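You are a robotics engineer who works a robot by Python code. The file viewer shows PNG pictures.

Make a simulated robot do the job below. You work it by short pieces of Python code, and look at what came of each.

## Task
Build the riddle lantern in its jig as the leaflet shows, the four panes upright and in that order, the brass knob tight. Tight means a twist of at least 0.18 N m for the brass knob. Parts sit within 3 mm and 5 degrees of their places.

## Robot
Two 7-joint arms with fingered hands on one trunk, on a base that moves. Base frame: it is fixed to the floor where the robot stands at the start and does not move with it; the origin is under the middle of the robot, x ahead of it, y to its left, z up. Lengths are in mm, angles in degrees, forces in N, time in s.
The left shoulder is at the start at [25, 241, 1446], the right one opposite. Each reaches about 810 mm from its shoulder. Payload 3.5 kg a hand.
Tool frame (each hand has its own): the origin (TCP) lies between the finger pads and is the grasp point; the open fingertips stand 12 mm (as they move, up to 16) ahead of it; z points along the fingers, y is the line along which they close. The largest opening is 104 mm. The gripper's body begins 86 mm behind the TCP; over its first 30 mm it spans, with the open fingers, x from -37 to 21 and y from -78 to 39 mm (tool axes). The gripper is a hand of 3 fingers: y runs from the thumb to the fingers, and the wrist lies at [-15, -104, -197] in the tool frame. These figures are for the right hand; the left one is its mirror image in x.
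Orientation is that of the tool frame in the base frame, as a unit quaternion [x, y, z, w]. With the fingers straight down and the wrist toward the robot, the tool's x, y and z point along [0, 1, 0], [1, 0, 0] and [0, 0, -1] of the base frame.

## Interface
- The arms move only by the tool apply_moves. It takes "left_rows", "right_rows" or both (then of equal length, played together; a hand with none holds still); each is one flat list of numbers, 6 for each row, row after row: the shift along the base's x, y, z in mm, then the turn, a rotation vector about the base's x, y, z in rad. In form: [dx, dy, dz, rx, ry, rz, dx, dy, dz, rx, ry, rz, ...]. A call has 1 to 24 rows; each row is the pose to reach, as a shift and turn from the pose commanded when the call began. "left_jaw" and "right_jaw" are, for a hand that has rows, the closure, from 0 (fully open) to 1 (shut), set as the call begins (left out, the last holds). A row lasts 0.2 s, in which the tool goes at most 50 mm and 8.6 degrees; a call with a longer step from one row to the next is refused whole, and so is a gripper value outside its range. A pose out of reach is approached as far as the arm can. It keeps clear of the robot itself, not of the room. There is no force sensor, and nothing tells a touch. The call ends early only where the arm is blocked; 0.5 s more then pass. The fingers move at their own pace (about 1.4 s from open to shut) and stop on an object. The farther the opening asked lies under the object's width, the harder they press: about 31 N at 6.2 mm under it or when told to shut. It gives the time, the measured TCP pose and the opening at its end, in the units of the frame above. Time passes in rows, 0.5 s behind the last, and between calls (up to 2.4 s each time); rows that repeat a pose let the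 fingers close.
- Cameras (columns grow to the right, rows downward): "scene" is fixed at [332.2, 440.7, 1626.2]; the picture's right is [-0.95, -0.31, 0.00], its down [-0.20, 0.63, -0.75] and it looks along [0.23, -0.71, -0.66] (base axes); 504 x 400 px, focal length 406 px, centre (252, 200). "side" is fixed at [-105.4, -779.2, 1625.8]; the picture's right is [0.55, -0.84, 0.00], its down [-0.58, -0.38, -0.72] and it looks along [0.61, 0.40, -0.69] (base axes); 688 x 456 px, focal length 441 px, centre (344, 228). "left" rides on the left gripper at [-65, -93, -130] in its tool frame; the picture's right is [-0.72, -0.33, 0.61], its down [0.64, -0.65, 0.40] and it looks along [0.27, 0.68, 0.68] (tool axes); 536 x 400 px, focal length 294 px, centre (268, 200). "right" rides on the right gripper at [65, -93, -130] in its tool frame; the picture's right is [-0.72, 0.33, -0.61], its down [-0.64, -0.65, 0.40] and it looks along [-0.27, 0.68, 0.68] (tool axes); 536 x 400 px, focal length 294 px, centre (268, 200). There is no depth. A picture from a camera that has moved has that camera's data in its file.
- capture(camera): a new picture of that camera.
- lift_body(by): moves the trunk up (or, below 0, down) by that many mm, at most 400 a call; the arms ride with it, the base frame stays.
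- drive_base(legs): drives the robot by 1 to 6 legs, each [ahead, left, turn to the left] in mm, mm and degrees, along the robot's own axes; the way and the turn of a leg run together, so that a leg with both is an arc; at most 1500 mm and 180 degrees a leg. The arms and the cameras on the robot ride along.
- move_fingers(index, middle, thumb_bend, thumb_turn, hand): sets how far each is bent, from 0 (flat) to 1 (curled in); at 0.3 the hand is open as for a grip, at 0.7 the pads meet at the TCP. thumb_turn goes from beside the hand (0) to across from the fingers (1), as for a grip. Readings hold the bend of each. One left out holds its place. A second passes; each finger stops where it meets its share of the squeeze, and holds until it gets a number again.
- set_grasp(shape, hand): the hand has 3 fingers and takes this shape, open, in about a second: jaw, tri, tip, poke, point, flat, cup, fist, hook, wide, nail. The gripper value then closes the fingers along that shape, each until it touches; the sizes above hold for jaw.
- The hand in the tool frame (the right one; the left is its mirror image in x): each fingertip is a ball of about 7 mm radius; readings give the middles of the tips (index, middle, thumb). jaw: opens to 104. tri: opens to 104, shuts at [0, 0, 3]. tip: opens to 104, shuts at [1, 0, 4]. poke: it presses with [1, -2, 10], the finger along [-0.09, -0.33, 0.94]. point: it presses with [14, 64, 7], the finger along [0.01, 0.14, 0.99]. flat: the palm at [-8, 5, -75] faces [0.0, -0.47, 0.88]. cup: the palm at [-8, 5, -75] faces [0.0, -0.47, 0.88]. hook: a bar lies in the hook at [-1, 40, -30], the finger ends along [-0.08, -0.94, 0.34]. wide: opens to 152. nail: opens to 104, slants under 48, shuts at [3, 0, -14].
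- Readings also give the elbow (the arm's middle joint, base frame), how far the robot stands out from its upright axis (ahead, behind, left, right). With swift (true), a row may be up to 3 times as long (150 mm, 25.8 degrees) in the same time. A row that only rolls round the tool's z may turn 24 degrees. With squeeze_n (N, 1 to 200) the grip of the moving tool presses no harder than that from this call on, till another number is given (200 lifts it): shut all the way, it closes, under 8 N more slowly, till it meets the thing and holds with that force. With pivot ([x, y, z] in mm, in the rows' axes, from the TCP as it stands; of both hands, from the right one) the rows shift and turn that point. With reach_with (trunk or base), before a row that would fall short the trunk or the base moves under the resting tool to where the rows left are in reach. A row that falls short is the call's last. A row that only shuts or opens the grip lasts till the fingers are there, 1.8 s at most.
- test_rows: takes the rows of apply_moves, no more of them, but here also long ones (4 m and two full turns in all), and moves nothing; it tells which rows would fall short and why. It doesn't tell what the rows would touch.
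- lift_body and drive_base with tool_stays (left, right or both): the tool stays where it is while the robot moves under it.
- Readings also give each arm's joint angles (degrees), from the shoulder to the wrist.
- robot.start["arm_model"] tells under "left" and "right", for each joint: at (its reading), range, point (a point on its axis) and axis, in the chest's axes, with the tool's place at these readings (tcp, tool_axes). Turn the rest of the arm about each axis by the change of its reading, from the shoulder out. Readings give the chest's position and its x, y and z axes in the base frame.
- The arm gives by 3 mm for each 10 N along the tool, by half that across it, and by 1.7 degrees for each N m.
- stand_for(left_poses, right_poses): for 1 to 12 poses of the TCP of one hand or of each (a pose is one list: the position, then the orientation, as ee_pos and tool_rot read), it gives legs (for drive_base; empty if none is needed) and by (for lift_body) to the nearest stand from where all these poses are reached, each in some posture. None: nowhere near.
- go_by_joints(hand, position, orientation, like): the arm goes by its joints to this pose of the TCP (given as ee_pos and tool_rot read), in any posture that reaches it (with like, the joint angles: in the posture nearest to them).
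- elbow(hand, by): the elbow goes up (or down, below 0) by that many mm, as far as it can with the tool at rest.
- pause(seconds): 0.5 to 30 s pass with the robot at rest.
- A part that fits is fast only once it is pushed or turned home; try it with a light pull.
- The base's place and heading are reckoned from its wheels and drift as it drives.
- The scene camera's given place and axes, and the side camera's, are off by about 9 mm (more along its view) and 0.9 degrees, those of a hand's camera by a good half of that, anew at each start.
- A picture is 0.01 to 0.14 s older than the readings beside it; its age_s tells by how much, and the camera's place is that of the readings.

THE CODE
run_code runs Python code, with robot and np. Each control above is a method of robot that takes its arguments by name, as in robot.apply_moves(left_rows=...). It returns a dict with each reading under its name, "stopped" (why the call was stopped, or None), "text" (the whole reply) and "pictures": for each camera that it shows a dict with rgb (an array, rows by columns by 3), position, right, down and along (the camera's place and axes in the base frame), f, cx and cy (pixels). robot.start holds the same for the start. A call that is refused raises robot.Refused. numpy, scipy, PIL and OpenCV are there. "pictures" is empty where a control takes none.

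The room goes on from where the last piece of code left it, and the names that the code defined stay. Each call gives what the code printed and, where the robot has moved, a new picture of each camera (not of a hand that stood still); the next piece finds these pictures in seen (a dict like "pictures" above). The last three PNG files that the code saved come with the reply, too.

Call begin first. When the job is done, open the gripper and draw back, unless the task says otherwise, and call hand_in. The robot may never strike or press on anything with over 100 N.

Request:
begin()

```text
The code runs in /workdir/runs/start0.
clock: 0.0
left_ee_pos: [345.5, -30.6, 1119.4]
left_tool_rot: [0.707, 0.707, 0.0, 0.0]
left_finger_gap: 103.6
left_shape: jaw
left_bend: [0.3, 0.3, 0.3, 0.97]
left_fingertips: [[-6.1, 58.5, 3.2], [11.2, 59.0, 4.0], [0.6, -59.6, 1.5]]
left_joint angles: [17.1, -5.5, -54.3, 115.4, -20.6, -106.2, 45.9]
left_elbow: [127.5, 191.9, 1164.2]
right_ee_pos: [136.3, -577.1, 1133.5]
right_tool_rot: [0.707, 0.707, 0.0, 0.0]
right_finger_gap: 103.7
right_shape: jaw
right_bend: [0.3, 0.3, 0.3, 0.97]
right_fingertips: [[6.4, 57.9, 3.0], [-10.7, 59.8, 3.6], [-0.5, -59.2, 1.4]]
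right_joint angles: [-45.6, 26.1, 72.7, 112.6, 78.8, -79.1, -39.3]
right_elbow: [-158.6, -399.1, 1260.3]
trunk travel left (down, up): [-540.0, 214.0]
robot x, y, heading: [0.9, 3.4, 0.2]
stands out: [421.0, 240.0, 300.0, 642.0]
chest position: [4.2, -0.8, 1445.6]
chest axes: [[0.9999, 0.0, -0.0136], [0.0, 1.0, 0.0], [0.0136, 0.0, 0.9999]]
at 0 s; pictures: scene, right, left, side
```

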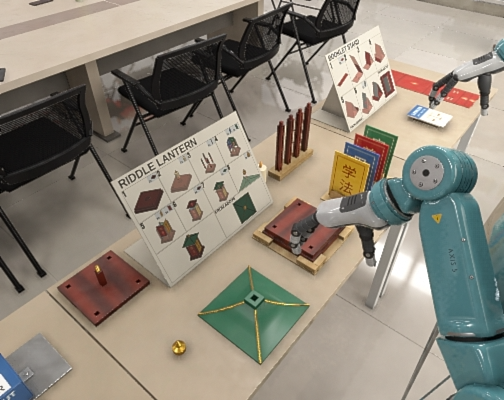

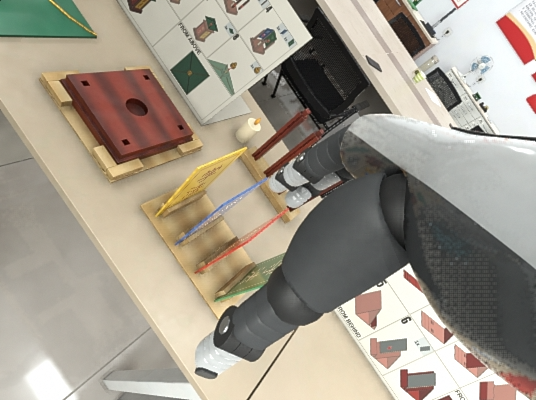

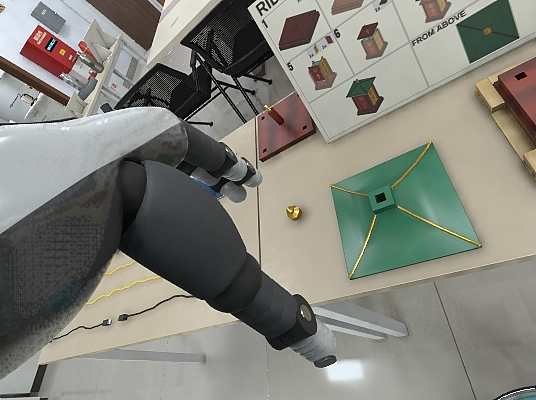

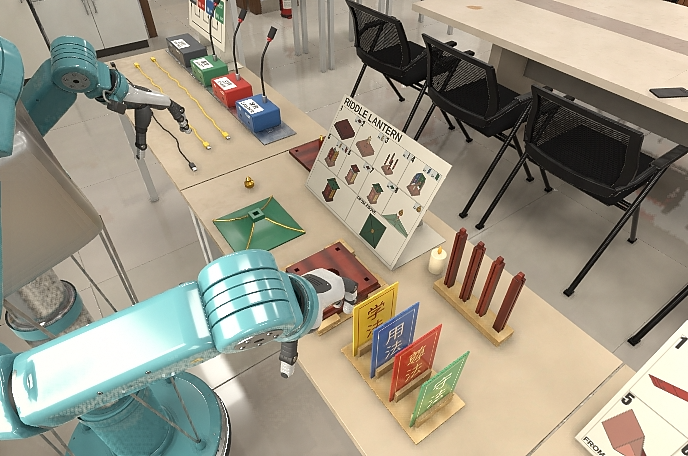

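```python
import numpy as np, cv2
from PIL import Image
print(robot.start.keys())
for k,v in robot.start.items():
    if k not in ('pictures','text'): print(k, v)
P=robot.start['pictures']
for k,p in P.items():
    print(k,{a:b for a,b in p.items() if a!='rgb'}, p['rgb'].shape)
def crop(p,box,s,name):
    im=Image.fromarray(p['rgb'] if isinstance(p,dict) else p).crop(box)
    im=im.resize((int(im.width*s),int(im.height*s)),Image.LANCZOS); im.save(name)
crop(P['scene'],(100,100,290,300),5,'a.png')
crop(P['side'],(290,85,470,280),5,'b.png')
crop(P['left'],(240,0,536,160),4,'c.png')
```

```text
dict_keys(['stopped', 'text', 'clock', 'left_ee_pos', 'left_tool_rot', 'left_finger_gap', 'left_shape', 'left_bend', 'left_fingertips', 'left_joint angles', 'left_elbow', 'right_ee_pos', 'right_tool_rot', 'right_finger_gap', 'right_shape', 'right_bend', 'right_fingertips', 'right_joint angles', 'right_elbow', 'trunk travel left (down, up)', 'robot x, y, heading', 'stands out', 'chest position', 'chest axes', 'pictures', 'arm_model'])
stopped None
clock 0.0
left_ee_pos [345.5, -30.6, 1119.4]
left_tool_rot [0.707, 0.707, 0.0, 0.0]
left_finger_gap 103.6
left_shape jaw
left_bend [0.3, 0.3, 0.3, 0.97]
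left_fingertips [[-6.1, 58.5, 3.2], [11.2, 59.0, 4.0], [0.6, -59.6, 1.5]]
left_joint angles [17.1, -5.5, -54.3, 115.4, -20.6, -106.2, 45.9]
left_elbow [127.5, 191.9, 1164.2]
right_ee_pos [136.3, -577.1, 1133.5]
right_tool_rot [0.707, 0.707, 0.0, 0.0]
right_finger_gap 103.7
right_shape jaw
right_bend [0.3, 0.3, 0.3, 0.97]
right_fingertips [[6.4, 57.9, 3.0], [-10.7, 59.8, 3.6], [-0.5, -59.2, 1.4]]
right_joint angles [-45.6, 26.1, 72.7, 112.6, 78.8, -79.1, -39.3]
right_elbow [-158.6, -399.1, 1260.3]
trunk travel left (down, up) [-540.0, 214.0]
robot x, y, heading [0.9, 3.4, 0.2]
stands out [421.0, 240.0, 300.0, 642.0]
chest position [4.2, -0.8, 1445.6]
chest axes [[0.9999, 0.0, -0.0136], [0.0, 1.0, 0.0], [0.0136, 0.0, 0.9999]]
arm_model {'left': {'at': [17.13, -5.46, -54.26, 115.36, -20.62, -106.15, 45.87], 'range': [[-66.0, 170.0], [-23.0, 147.0], [-147.0, 147.0], [2.0, 144.0], [-164.0, 164.0], [-115.0, 115.0], [-172.0, 172.0]], 'point': [[20.0, 173.5, 0.0], [20.0, 240.5, 0.0], [46.5, 231.9, -86.1], [123.8, 188.6, -279.9], [169.9, 114.8, -245.4], [237.7, -15.8, -126.2], [271.4, -15.7, -169.7]], 'axis': [[0.0, -1.0, 0.0], [0.9557, 0.0, 0.2945], [-0.2932, 0.0952, 0.9513], [-0.7921, -0.5814, -0.1859], [-0.3583, 0.6894, -0.6296], [-0.5673, -0.6963, -0.4397], [-0.6125, -0.0001, 0.7904]], 'slides': [False, False, False, False, False, False, False], 'tcp': [344.8, -30.8, -322.1], 'tool_axes': [[0.0, 1.0, 0.0001], [0.9999, 0.0, 0.0135], [0.0135, 0.0001, -0.9999]]}, 'right': {'at': [-45.6, 26.08, 72.69, 112.64, 78.8, -79.14, -39.31], 'range': [[-66.0, 170.0], [-23.0, 147.0], [-147.0, 147.0], [2.0, 144.0], [-164.0, 164.0], [-115.0, 115.0], [-172.0, 172.0]], 'point': [[20.0, -173.5, 0.0], [20.0, -240.5, 0.0], [-38.1, -280.3, -56.9], [-159.0, -397.7, -187.2], [-106.6, -474.3, -174.8],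 [28.9, -592.1, -114.8], [62.6, -592.1, -158.3]], 'axis': [[0.0, -1.0, 0.0], [-0.6996, 0.0, 0.7145], [-0.6418, -0.4396, -0.6284], [-0.5744, -0.2673, 0.7737], [0.7159, -0.6223, 0.3166], [-0.5008, -0.7737, -0.3882], [0.6126, 0.0, -0.7904]], 'slides': [False, False, False, False, False, False, False], 'tcp': [136.1, -577.0, -310.6], 'tool_axes': [[0.0, 1.0, 0.0], [0.9999, 0.0, 0.0136], [0.0136, 0.0, -0.9999]]}}
scene {'position': array([ 332.2,  440.7, 1626.2]), 'right': array([-0.9514, -0.3081,  0.    ]), 'down': array([-0.2043,  0.631 , -0.7484]), 'along': array([ 0.2306, -0.712 , -0.6632]), 'f': 406.1, 'cx': 252.0, 'cy': 200.0, 'age_s': 0.101} (400, 504, 3)
right {'position': array([  43. , -511.8, 1263.7]), 'right': array([ 0.3277, -0.7198,  0.612 ]), 'down': array([-0.6532, -0.6406, -0.4037]), 'along': array([ 0.6826, -0.2675, -0.68  ]), 'f': 293.8, 'cx': 268.0, 'cy': 200.0, 'age_s': 0.126} (400, 536, 3)
left {'position': array([ 252.5,  -96.1, 1250. ]), 'right': array([-0.3269, -0.7193, -0.6129]), 'down': array([-0.6527,  0.6409, -0.404 ]), 'along': array([ 0.6834,  0.268 , -0.679 ]), 'f': 293.8, 'cx': 268.0, 'cy': 200.0, 'age_s': 0.131} (400, 536, 3)
side {'position': array([-105.4, -779.2, 1625.8]), 'right': array([ 0.5472, -0.837 ,  0.    ]), 'down': array([-0.5771, -0.3773, -0.7243]), 'along': array([ 0.6062,  0.3963, -0.6895]), 'f': 441.0, 'cx': 344.0, 'cy': 228.0, 'age_s': 0.105} (456, 688, 3)
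at 0 s; pictures: a.png, b.png, c.png
```

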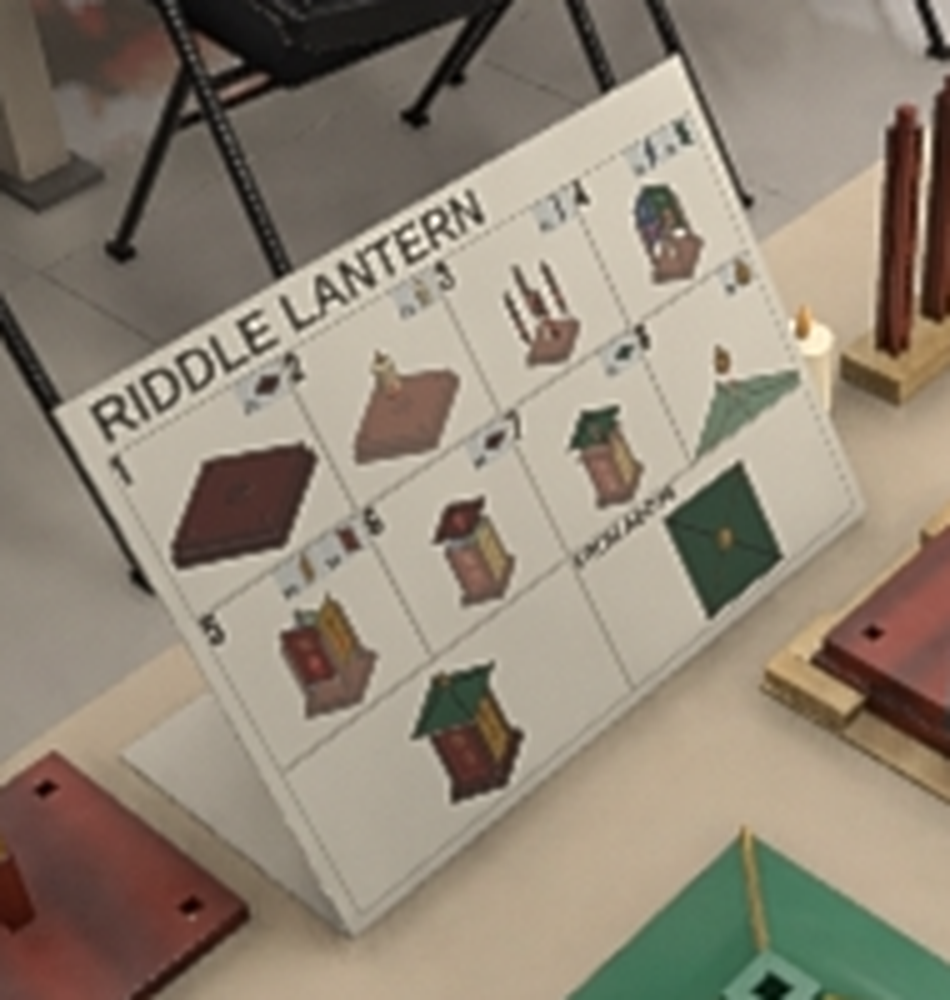

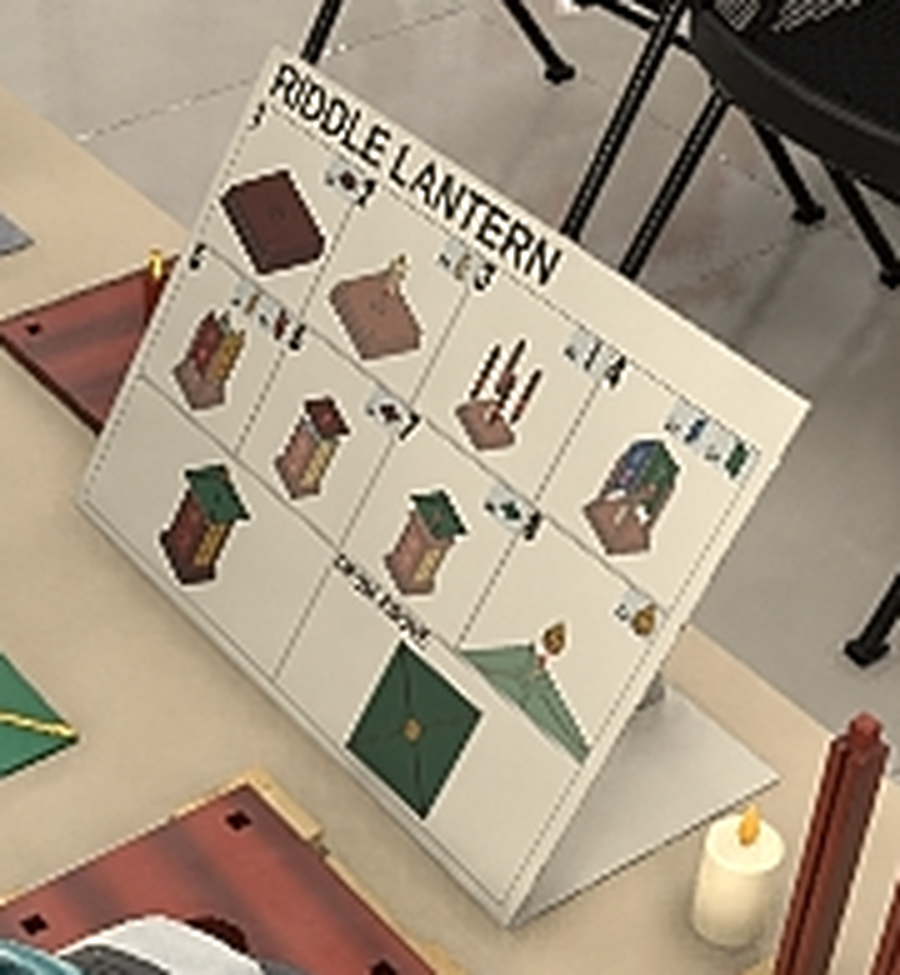

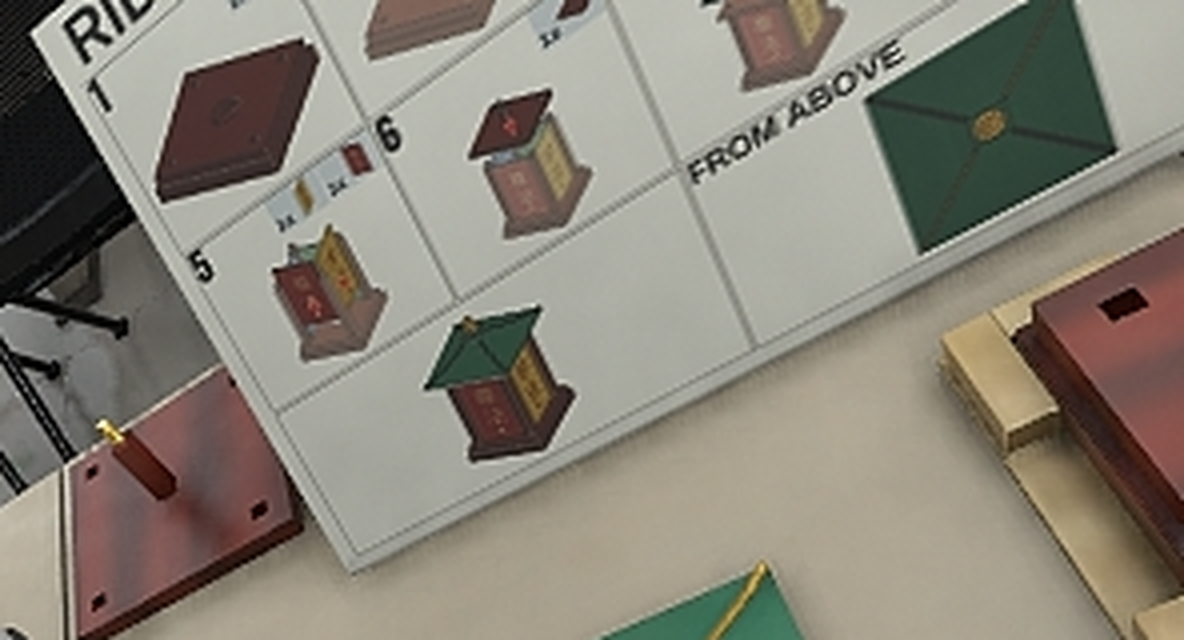

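```python
from scipy.spatial.transform import Rotation as Rot
np.set_printoptions(precision=2,suppress=True,linewidth=160)
def ray(p,u,v):
    d=np.array(p['along'])+np.array(p['right'])*(u-p['cx'])/p['f']+np.array(p['down'])*(v-p['cy'])/p['f']
    return np.array(p['position'],float),d/np.linalg.norm(d)
def proj(p,X):
    d=np.asarray(X,float)-p['position']
    z=d@p['along']
    return np.stack([p['cx']+p['f']*(d@p['right'])/z,p['cy']+p['f']*(d@p['down'])/z],-1)
def onz(p,u,v,z):
    o,d=ray(p,u,v); return o+d*(z-o[2])/d[2]
def tri(obs):
    A=np.zeros((3,3));b=np.zeros(3)
    for p,u,v in obs:
        o,d=ray(p,u,v);M=np.eye(3)-np.outer(d,d);A+=M;b+=M@o
    X=np.linalg.solve(A,b)
    return X,[np.round(proj(p,X)-[u,v],1) for p,u,v in obs]
P0=P
print('knob',tri([(P['scene'],179,347),(P['left'],294,212),(P['side'],249,182)]))
print('roof top',tri([(P['scene'],254,298),(P['left'],381,197),(P['side'],256,213)]))
print('roof corner FL',tri([(P['scene'],260,363),(P['left'],350,279),(P['side'],213,221)]))
print('roof corner BR',tri([(P['scene'],249,266),(P['left'],431,141),(P['side'],305,232)]))
print('leaf BL',tri([(P['scene'],170,287),(P['left'],328,143),(P['side'],306,186)]))
print('leaf TL',tri([(P['scene'],111,182),(P['left'],248,8),(P['side'],345,94)]))
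print('leaf TR',tri([(P['scene'],236,111),(P['side'],452,166)]))
print('leaf BR',tri([(P['scene'],272,203),(P['side'],392,270),(P['right'],201,124)]))
print('candle tip',tri([(P['scene'],261,162),(P['side'],440,247),(P['right'],261,127)]))
print('stud',tri([(P['scene'],97,266),(P['side'],321,136),(P['left'],266,106)]))
print('yellow top',tri([(P['side'],398,282),(P['right'],247,148),(P['scene'],334,151)]))
crop(P['side'],(280,200,540,456),4,'a.png')
crop(P['right'],(30,40,330,320),3.5,'b.png')
crop(P['scene'],(230,90,420,290),5,'c.png')
```

```text
knob (array([632.23,  51.15, 792.6 ]), [array([-1.7, -4. ]), array([-1.8,  3.1]), array([-0.1,  1.8])])
roof top (array([505.49, -96.05, 833.44]), [array([-1.8, -4.1]), array([-1.8,  5.1]), array([-0.2,  1.5])])
roof corner FL (array([452.92,  26.95, 781.61]), [array([-2.2, -3.6]), array([-1.9,  3.6]), array([-0.3,  1.7])])
roof corner BR (array([ 557.74, -217.73,  787.37]), [array([-1.4, -3.3]), array([-0.4,  4.9]), array([-0.3,  0.7])])
leaf BL (array([727.3 , -94.09, 781.05]), [array([-1.1, -2.7]), array([-0.3,  2.6]), array([-0.2,  0.7])])
leaf TL (array([ 862.49, -149.13, 1045.09]), [array([-0.3, -2. ]), array([0.7, 2.6]), array([-0.2,  0. ])])
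leaf TR (array([ 699.41, -538.41, 1046.01]), [array([-0.6, -1. ]), array([-0.9,  1.3])])
leaf BR (array([ 567.51, -474.67,  781.58]), [array([-1.3, -0.9]), array([-3.,  1.]), array([1.8, 1.3])])
candle tip (array([ 631.47, -572.29,  854.81]), [array([-0.5, -0.4]), array([-0.3,  3.9]), array([ 1.1, -3.2])])
stud (array([883.68, -44.34, 861.28]), [array([-0.5, -2.3]), array([0. , 0.5]), array([-0.2,  2.1])])
yellow top (array([ 410.7 , -562.59,  953.14]), [array([-2.3,  1. ]), array([0.6, 1.2]), array([-1.2, -1.1])])
at 0 s; pictures: a.png, b.png, c.png
```

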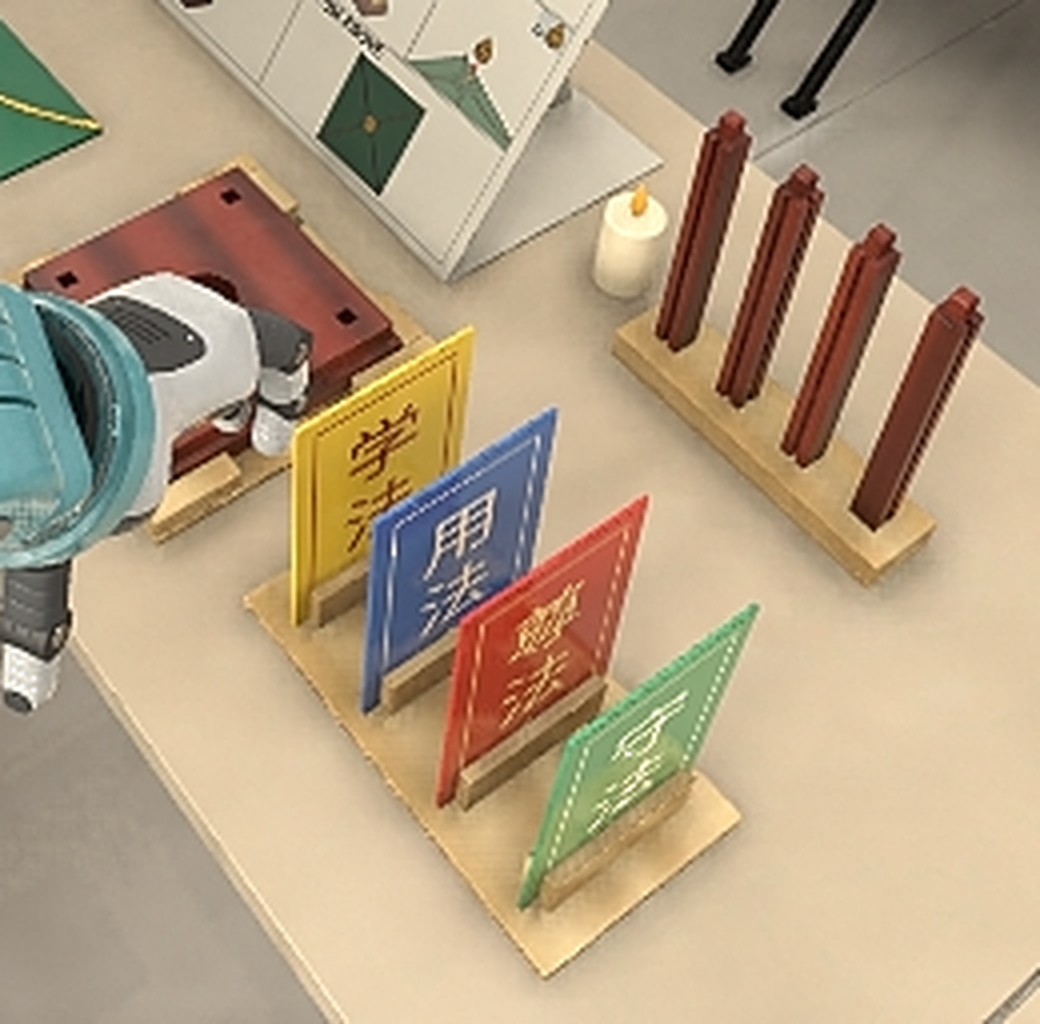

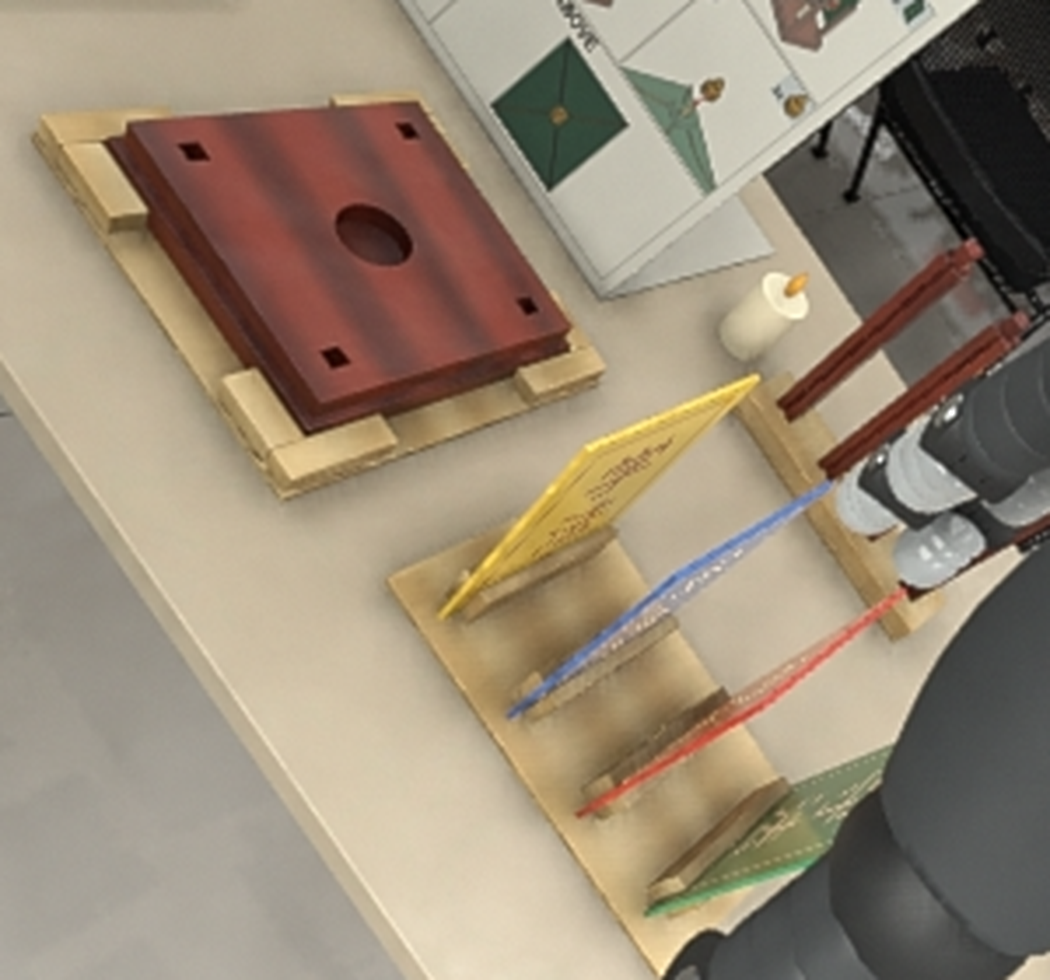

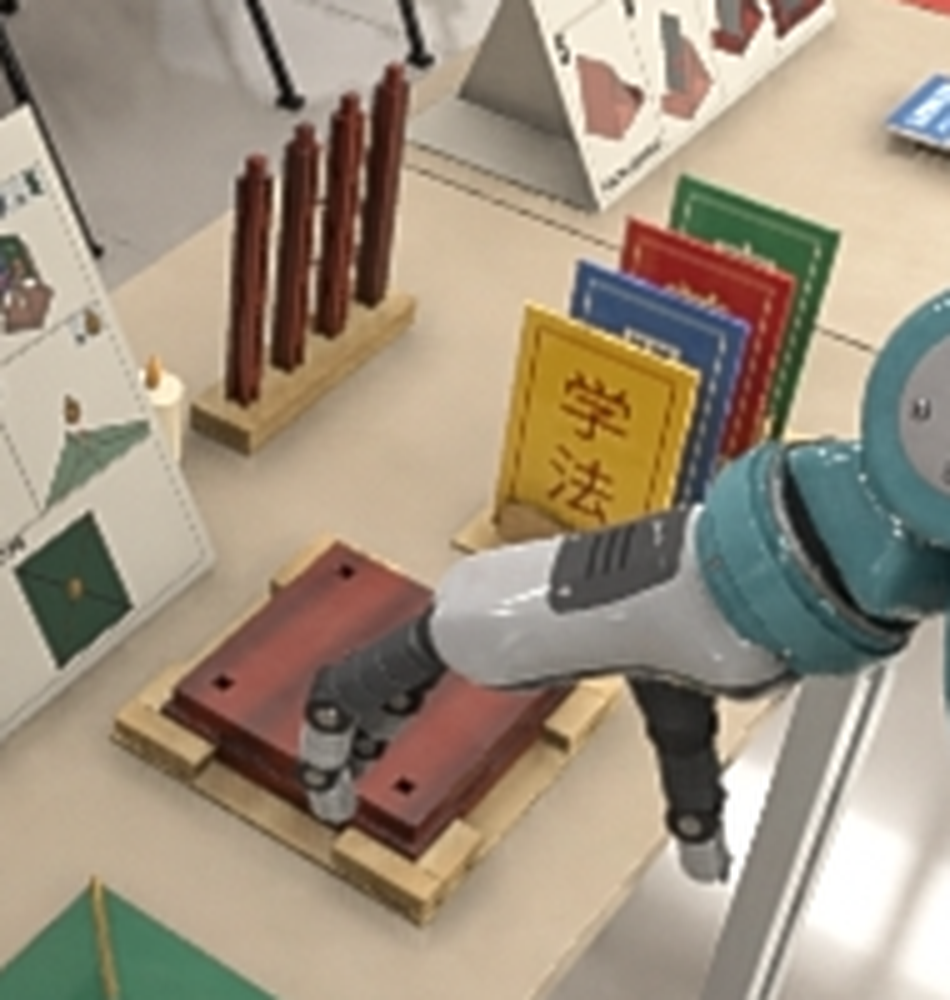

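```python
import pickle, os
S={'r':robot.start}
def upd(r):
    S['r']=r
    if r.get('stopped'): print('STOPPED:',r['stopped'])
    return r
def pose(h):
    r=S['r']; return np.array(r[h+'_ee_pos'],float),Rot.from_quat(r[h+'_tool_rot'])
CMD={h:pose(h) for h in('left','right')}
def sync(h=None):
    for k in ([h] if h else ('left','right')): CMD[k]=pose(k)
RD=Rot.from_matrix(np.array([[0,1,0],[1,0,0],[0,0,-1.]]).T)
def Rz(a): return Rot.from_euler('z',a,degrees=True)
def down(yaw,pitch=0,roll=0):
    # yaw: heading of tool y; pitch>0: fingers swing forward (towards tool y)
    return Rz(yaw)*Rot.from_euler('y',-pitch,degrees=True)*Rot.from_euler('x',roll,degrees=True)*RD
def mkrows(h,wps,step=40,astep=7.5):
    p0,R0=CMD[h]; rows=[]; p,R=p0,R0
    for (q,Q) in wps:
        q=np.array(q,float)
        rv=(Q*R.inv()).as_rotvec()
        n=max(1,int(np.ceil(np.linalg.norm(q-p)/step-1e-6)),int(np.ceil(np.degrees(np.linalg.norm(rv))/astep-1e-6)))
        for i in range(1,n+1):
            rows.append((p+(q-p)*i/n,Rot.from_rotvec(rv*i/n)*R))
        p,R=q,Q
    return rows
def flat(h,rows):
    p0,R0=CMD[h]; out=[]
    for p,R in rows: out+=list(p-p0)+list((R*R0.inv()).as_rotvec())
    return [float(x) for x in out]
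def err(h):
    p,R=pose(h); return p-CMD[h][0], np.degrees((R*CMD[h][1].inv()).as_rotvec())
def play(h,rows,jaw=None,verbose=True,**kw):
    for i in range(0,len(rows),24):
        ch=rows[i:i+24]
        a={h+'_rows':flat(h,ch)}
        if jaw is not None: a[h+'_jaw']=float(jaw)
        r=upd(robot.apply_moves(**a,**kw))
        CMD[h]=ch[-1]
        if r.get('stopped'):
            print(r['text']); sync(h); break
    e=err(h)
    if verbose: print(h,'at',pose(h)[0],'err',e[0],e[1],'gap',r[h+'_finger_gap'],'t',r['clock'])
    return r
def move(h,p=None,R=None,jaw=None,step=40,astep=7.5,hold=0,**kw):
    p=CMD[h][0] if p is None else np.array(p,float); R=CMD[h][1] if R is None else R
    rows=mkrows(h,[(p,R)],step,astep); rows+=[rows[-1]]*hold
    return play(h,rows,jaw,**kw)
def test(h,wps):
    r=robot.test_rows(**{h+'_rows':flat(h,[(np.array(p,float),R) for p,R in wps])}); print(r['text']); return r
print(onz(P['right'],30,147,780),onz(P['right'],152,320,780))
print(onz(P['left'],536,253,780),onz(P['left'],310,305,780))
print('jig',[onz(P['right'],30+u/3.5,40+v/3.5,815) for u,v in[(193,151),(408,130),(527,305),(334,357),(374,234)]])
test('left',[([480,-150,1000],down(-45))])
r=robot.stand_for(right_poses=[[440,-360,860]+list(down(-22).as_quat()),[560,-760,940]+list(down(-22).as_quat()),[631,-572,830]+list(down(-22).as_quat()),[440,-360,1150]+list(down(-22).as_quat())]);print(r['text'])
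```

```text
[ 277.61 -322.72  780.  ] [ 170.51 -620.85  780.  ]
[ 348.39 -193.8   780.  ] [460.62 107.29 780.  ]
jig [array([ 411.02, -294.86,  815.  ]), array([ 524.69, -336.89,  815.  ]), array([ 482.9 , -449.65,  815.  ]), array([ 369.31, -407.66,  815.  ]), array([ 447.23, -372.12,  815.  ])]
every row is in reach
left fingertips at the last pose, as now bent (base frame): [[517.0, -195.0, 997.0], [529.0, -184.0, 996.0], [438.0, -109.0, 998.0]]
legs: [[0.0, -225.0, 0.0]]
by: -300.0
at 0 s; pictures: scene, side
```

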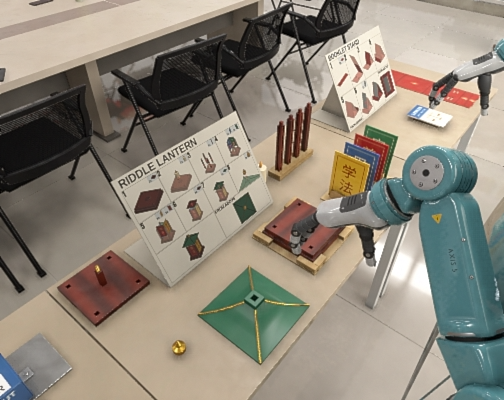

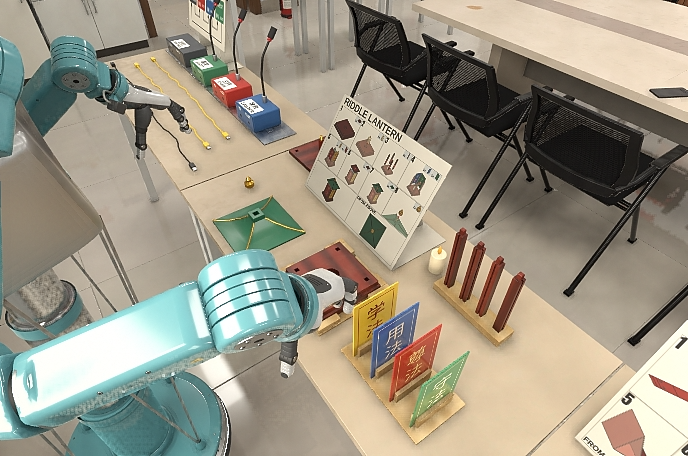

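```python
r=upd(robot.drive_base(legs=[[7,-213,0],[0,0,-20.5]])); print(r['text']); sync()
```

```text
clock: 2.9
left_ee_pos: [320.4, -364.6, 1119.4]
left_tool_rot: [0.822, 0.57, 0.0, 0.0]
left_finger_gap: 103.6
left_shape: jaw
left_bend: [0.3, 0.3, 0.3, 0.97]
left_fingertips: [[-6.1, 58.5, 3.2], [11.2, 59.0, 4.0], [0.6, -59.6, 1.5]]
left_joint angles: [17.1, -5.5, -54.3, 115.3, -20.6, -106.2, 45.9]
left_elbow: [191.2, -79.3, 1164.7]
right_ee_pos: [-66.7, -803.2, 1132.8]
right_tool_rot: [0.822, 0.57, 0.0, 0.001]
right_finger_gap: 103.7
right_shape: jaw
right_bend: [0.3, 0.3, 0.3, 0.97]
right_fingertips: [[6.4, 57.9, 3.0], [-10.7, 59.8, 3.6], [-0.5, -59.2, 1.4]]
right_joint angles: [-45.6, 26.1, 72.7, 112.6, 78.8, -79.1, -39.3]
right_elbow: [-277.9, -533.0, 1261.0]
trunk travel left (down, up): [-540.0, 214.0]
robot x, y, heading: [3.4, -217.9, -20.5]
stands out: [422.0, 240.0, 300.0, 642.0]
chest position: [12.1, -217.0, 1447.1]
chest axes: [[0.9367, -0.3498, -0.0138], [0.3498, 0.9368, 0.0], [0.0129, -0.0048, 0.9999]]
at 3 s; pictures: scene, right, left, side
```

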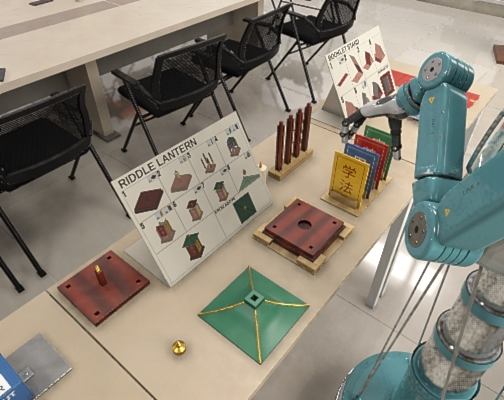

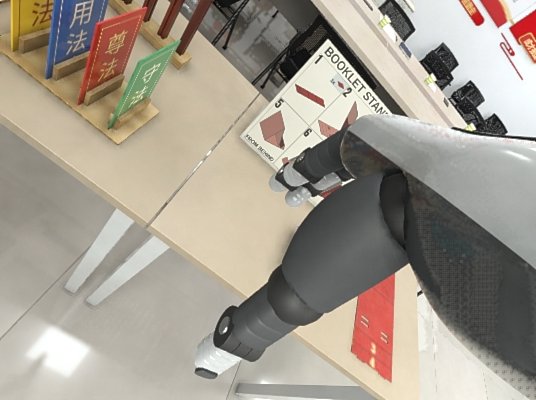

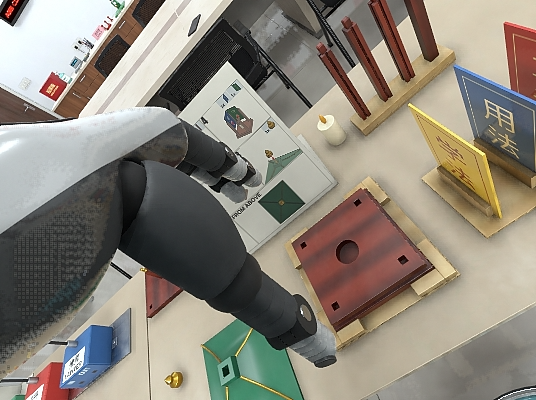

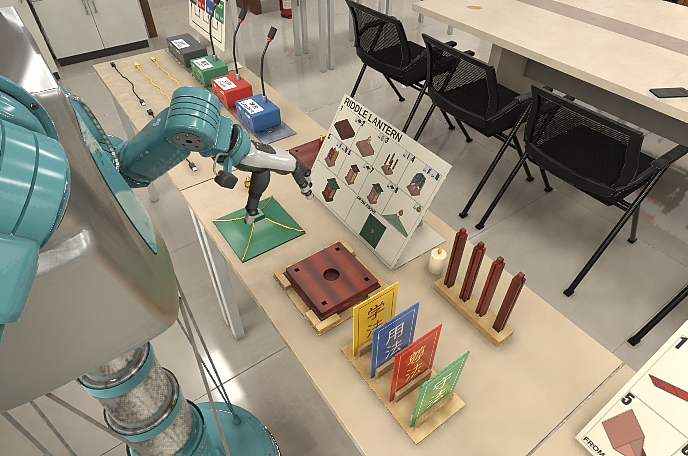

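```python
YAW=-20.4; Rw=Rz(YAW); Rwi=Rw.inv()
def pose(h):
    r=S['r']; return Rwi.apply(np.array(r[h+'_ee_pos'],float)),Rwi*Rot.from_quat(r[h+'_tool_rot'])
def flat(h,rows):
    p0,R0=CMD[h]; out=[]
    for p,R in rows: out+=list(Rw.apply(p-p0))+list(Rw.apply((R*R0.inv()).as_rotvec()))
    return [float(x) for x in out]
def toW(p):
    q=dict(p)
    for k in('position','right','down','along'): q[k]=Rwi.apply(np.array(p[k],float))
    return q
PICS={}
def cap(cam,name=None):
    r=robot.capture(camera=cam)
    p=toW(r['pictures'][cam])
    if cam+'_ee_pos' in r: S['r']=r
    if cam in('left','right'): p['tool']=pose(cam)
    if name: PICS[name]=p
    return p
def bpose(p,R): return [float(x) for x in list(Rw.apply(p))+list((Rw*R).as_quat())]
sync(); print(CMD['left'][0],CMD['right'][0])
PICS['L0']=toW(seen['left']);PICS['R0']=toW(seen['right']);PICS['scene0']=toW(seen['scene']);PICS['side0']=toW(seen['side'])
test('left',[([520,0,1100],down(0)),([600,40,1000],down(0,10))])
```

```text
[ 427.39 -230.05 1119.4 ] [ 217.46 -776.07 1132.8 ]
every row is in reach
left fingertips at the last pose, as now bent (base frame): [[628.0, -198.0, 1007.0], [635.0, -182.0, 1006.0], [522.0, -152.0, 988.0]]
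at 3 s; pictures: scene, side
```

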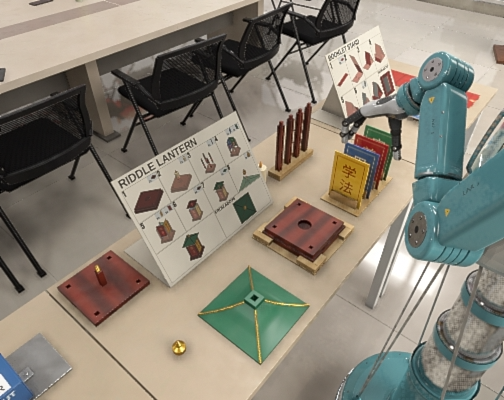

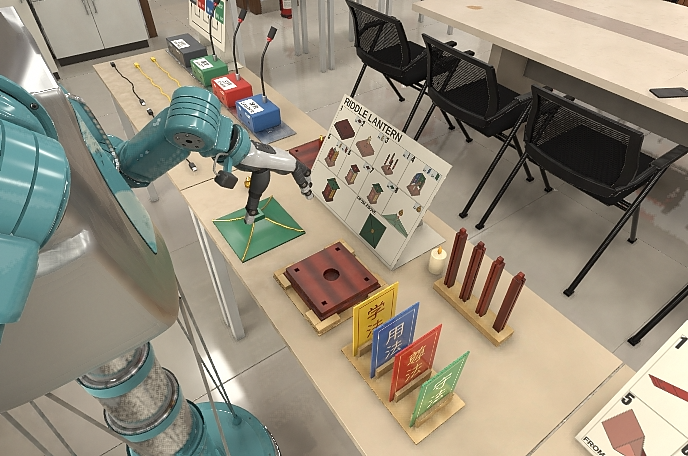

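```python
move('left',[520,0,1100],down(0)); move('left',[600,40,1000],down(0,10))
p=cap('left','Lf1'); crop(p,(200,0,536,300),3.5,'a.png')
```

```text
left at [ 519.49   -0.88 1102.2 ] err [-0.51 -0.88  2.2 ] [ 0.    0.   -0.12] gap 103.6 t 5.0
left at [ 599.58   38.51 1000.4 ] err [-0.42 -1.49  0.4 ] [-0.11  0.17 -0.22] gap 103.7 t 6.2
at 6 s; pictures: scene, left, side, a.png
```

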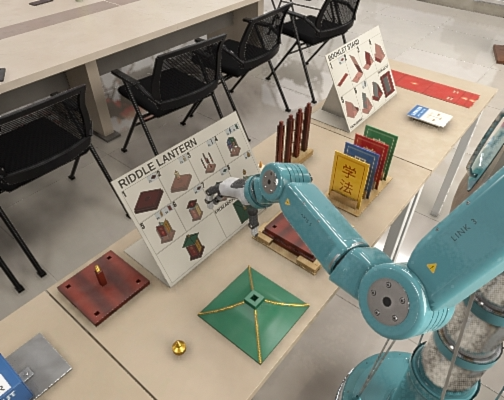

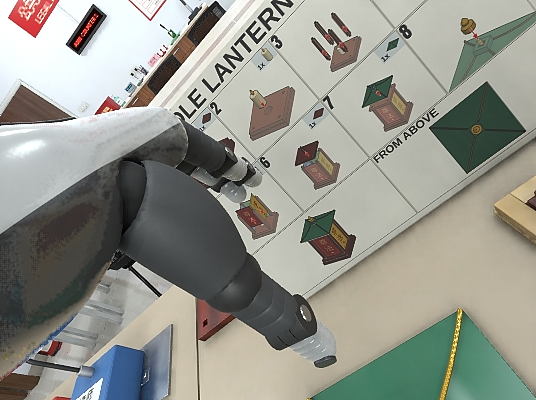

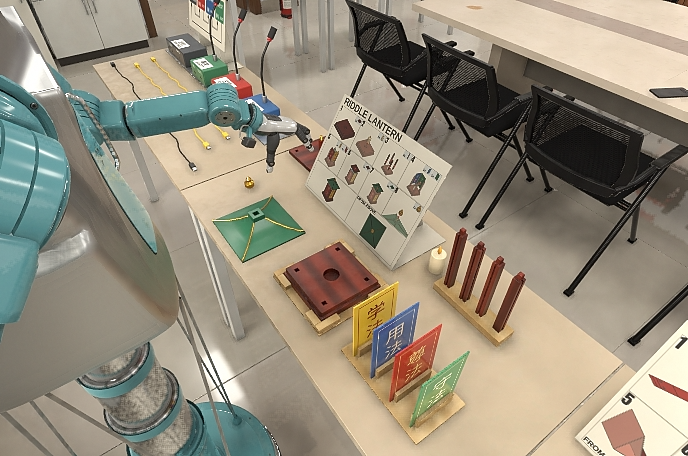

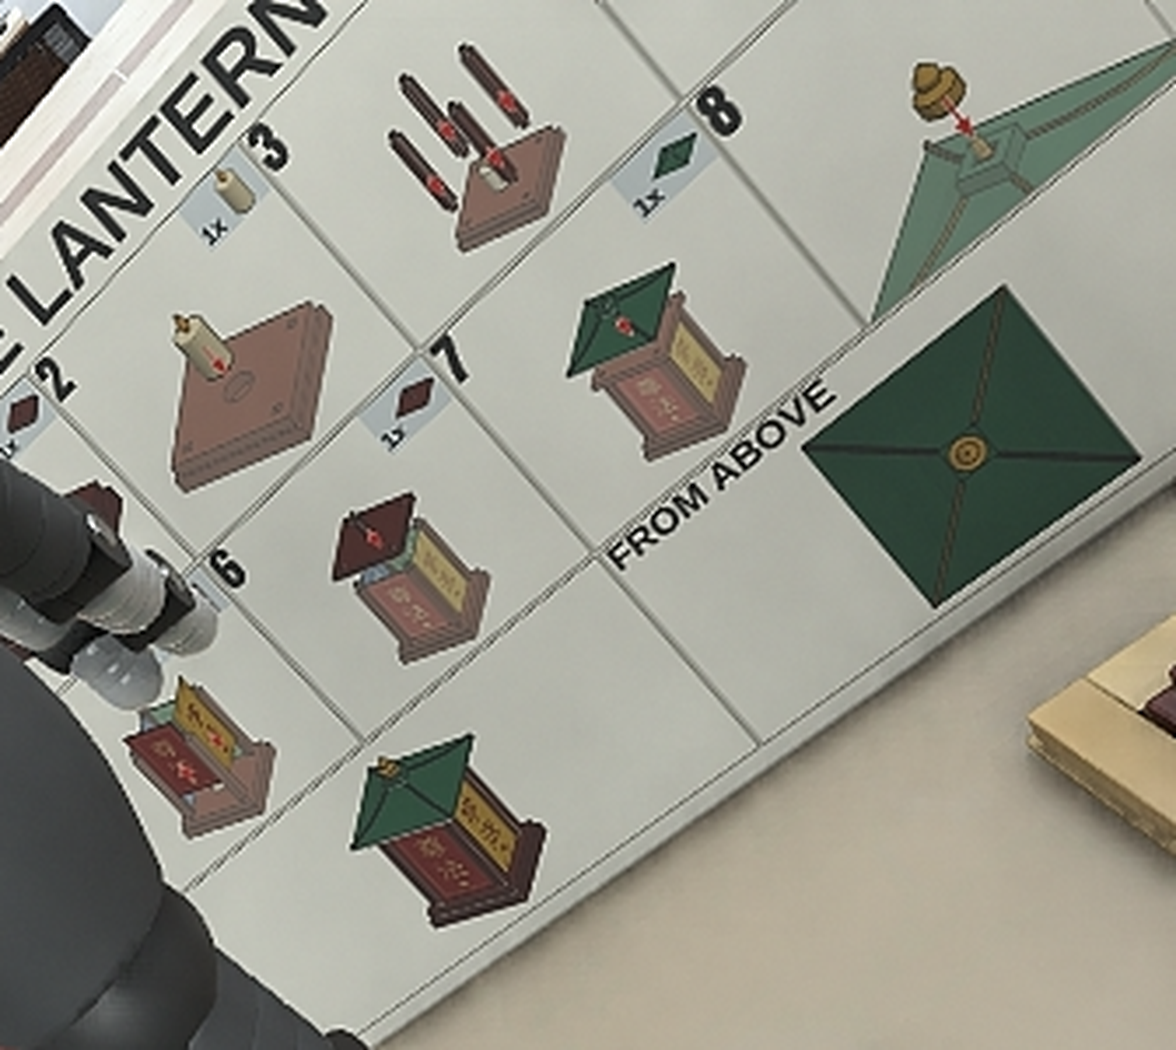

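```python
LB=Rwi.apply([727.3,-94.1,781]);LR=Rwi.apply([567.5,-474.7,781]);LT=Rwi.apply([862.5,-149.1,1045])
def rect(p,O,ex,ey,w,hh,s,name=None):
    xs=np.arange(int(w*s))/s; ys=np.arange(int(hh*s))/s
    X=O+xs[None,:,None]*ex+ys[:,None,None]*ey
    uv=proj(p,X).astype(np.float32)
    im=cv2.remap(p['rgb'],uv[...,0]-0.0,uv[...,1]-0.0,cv2.INTER_CUBIC)
    if name: Image.fromarray(im).save(name)
    return im
ex=(LR-LB)/np.linalg.norm(LR-LB); ey=LB-LT; ey-=ex*(ey@ex); ey/=np.linalg.norm(ey)
test('left',[([660,-70,1000],down(0,20))])
move('left',[660,-70,1000],down(0,20))
p=cap('left','Lf2'); rect(p,LT+ex*180,ex,ey,260,230,5,'a.png')
move('left',[660,150,980],down(0,20))
p=cap('left','Lf3'); rect(p,LT+ey*30,ex,ey,260,270,4.5,'b.png');
```

```text
every row is in reach
left fingertips at the last pose, as now bent (base frame): [[644.0, -321.0, 1017.0], [651.0, -306.0, 1017.0], [542.0, -277.0, 978.0]]
left at [661.28 -69.45 999.1 ] err [ 1.28  0.55 -0.9 ] [ 0.26 -0.07 -0.24] gap 103.7 t 7.7
left at [660.36 148.49 980.1 ] err [ 0.36 -1.51  0.1 ] [ 0.11 -0.1  -0.26] gap 103.7 t 9.3
at 9 s; pictures: scene, left, side, a.png, b.png
```

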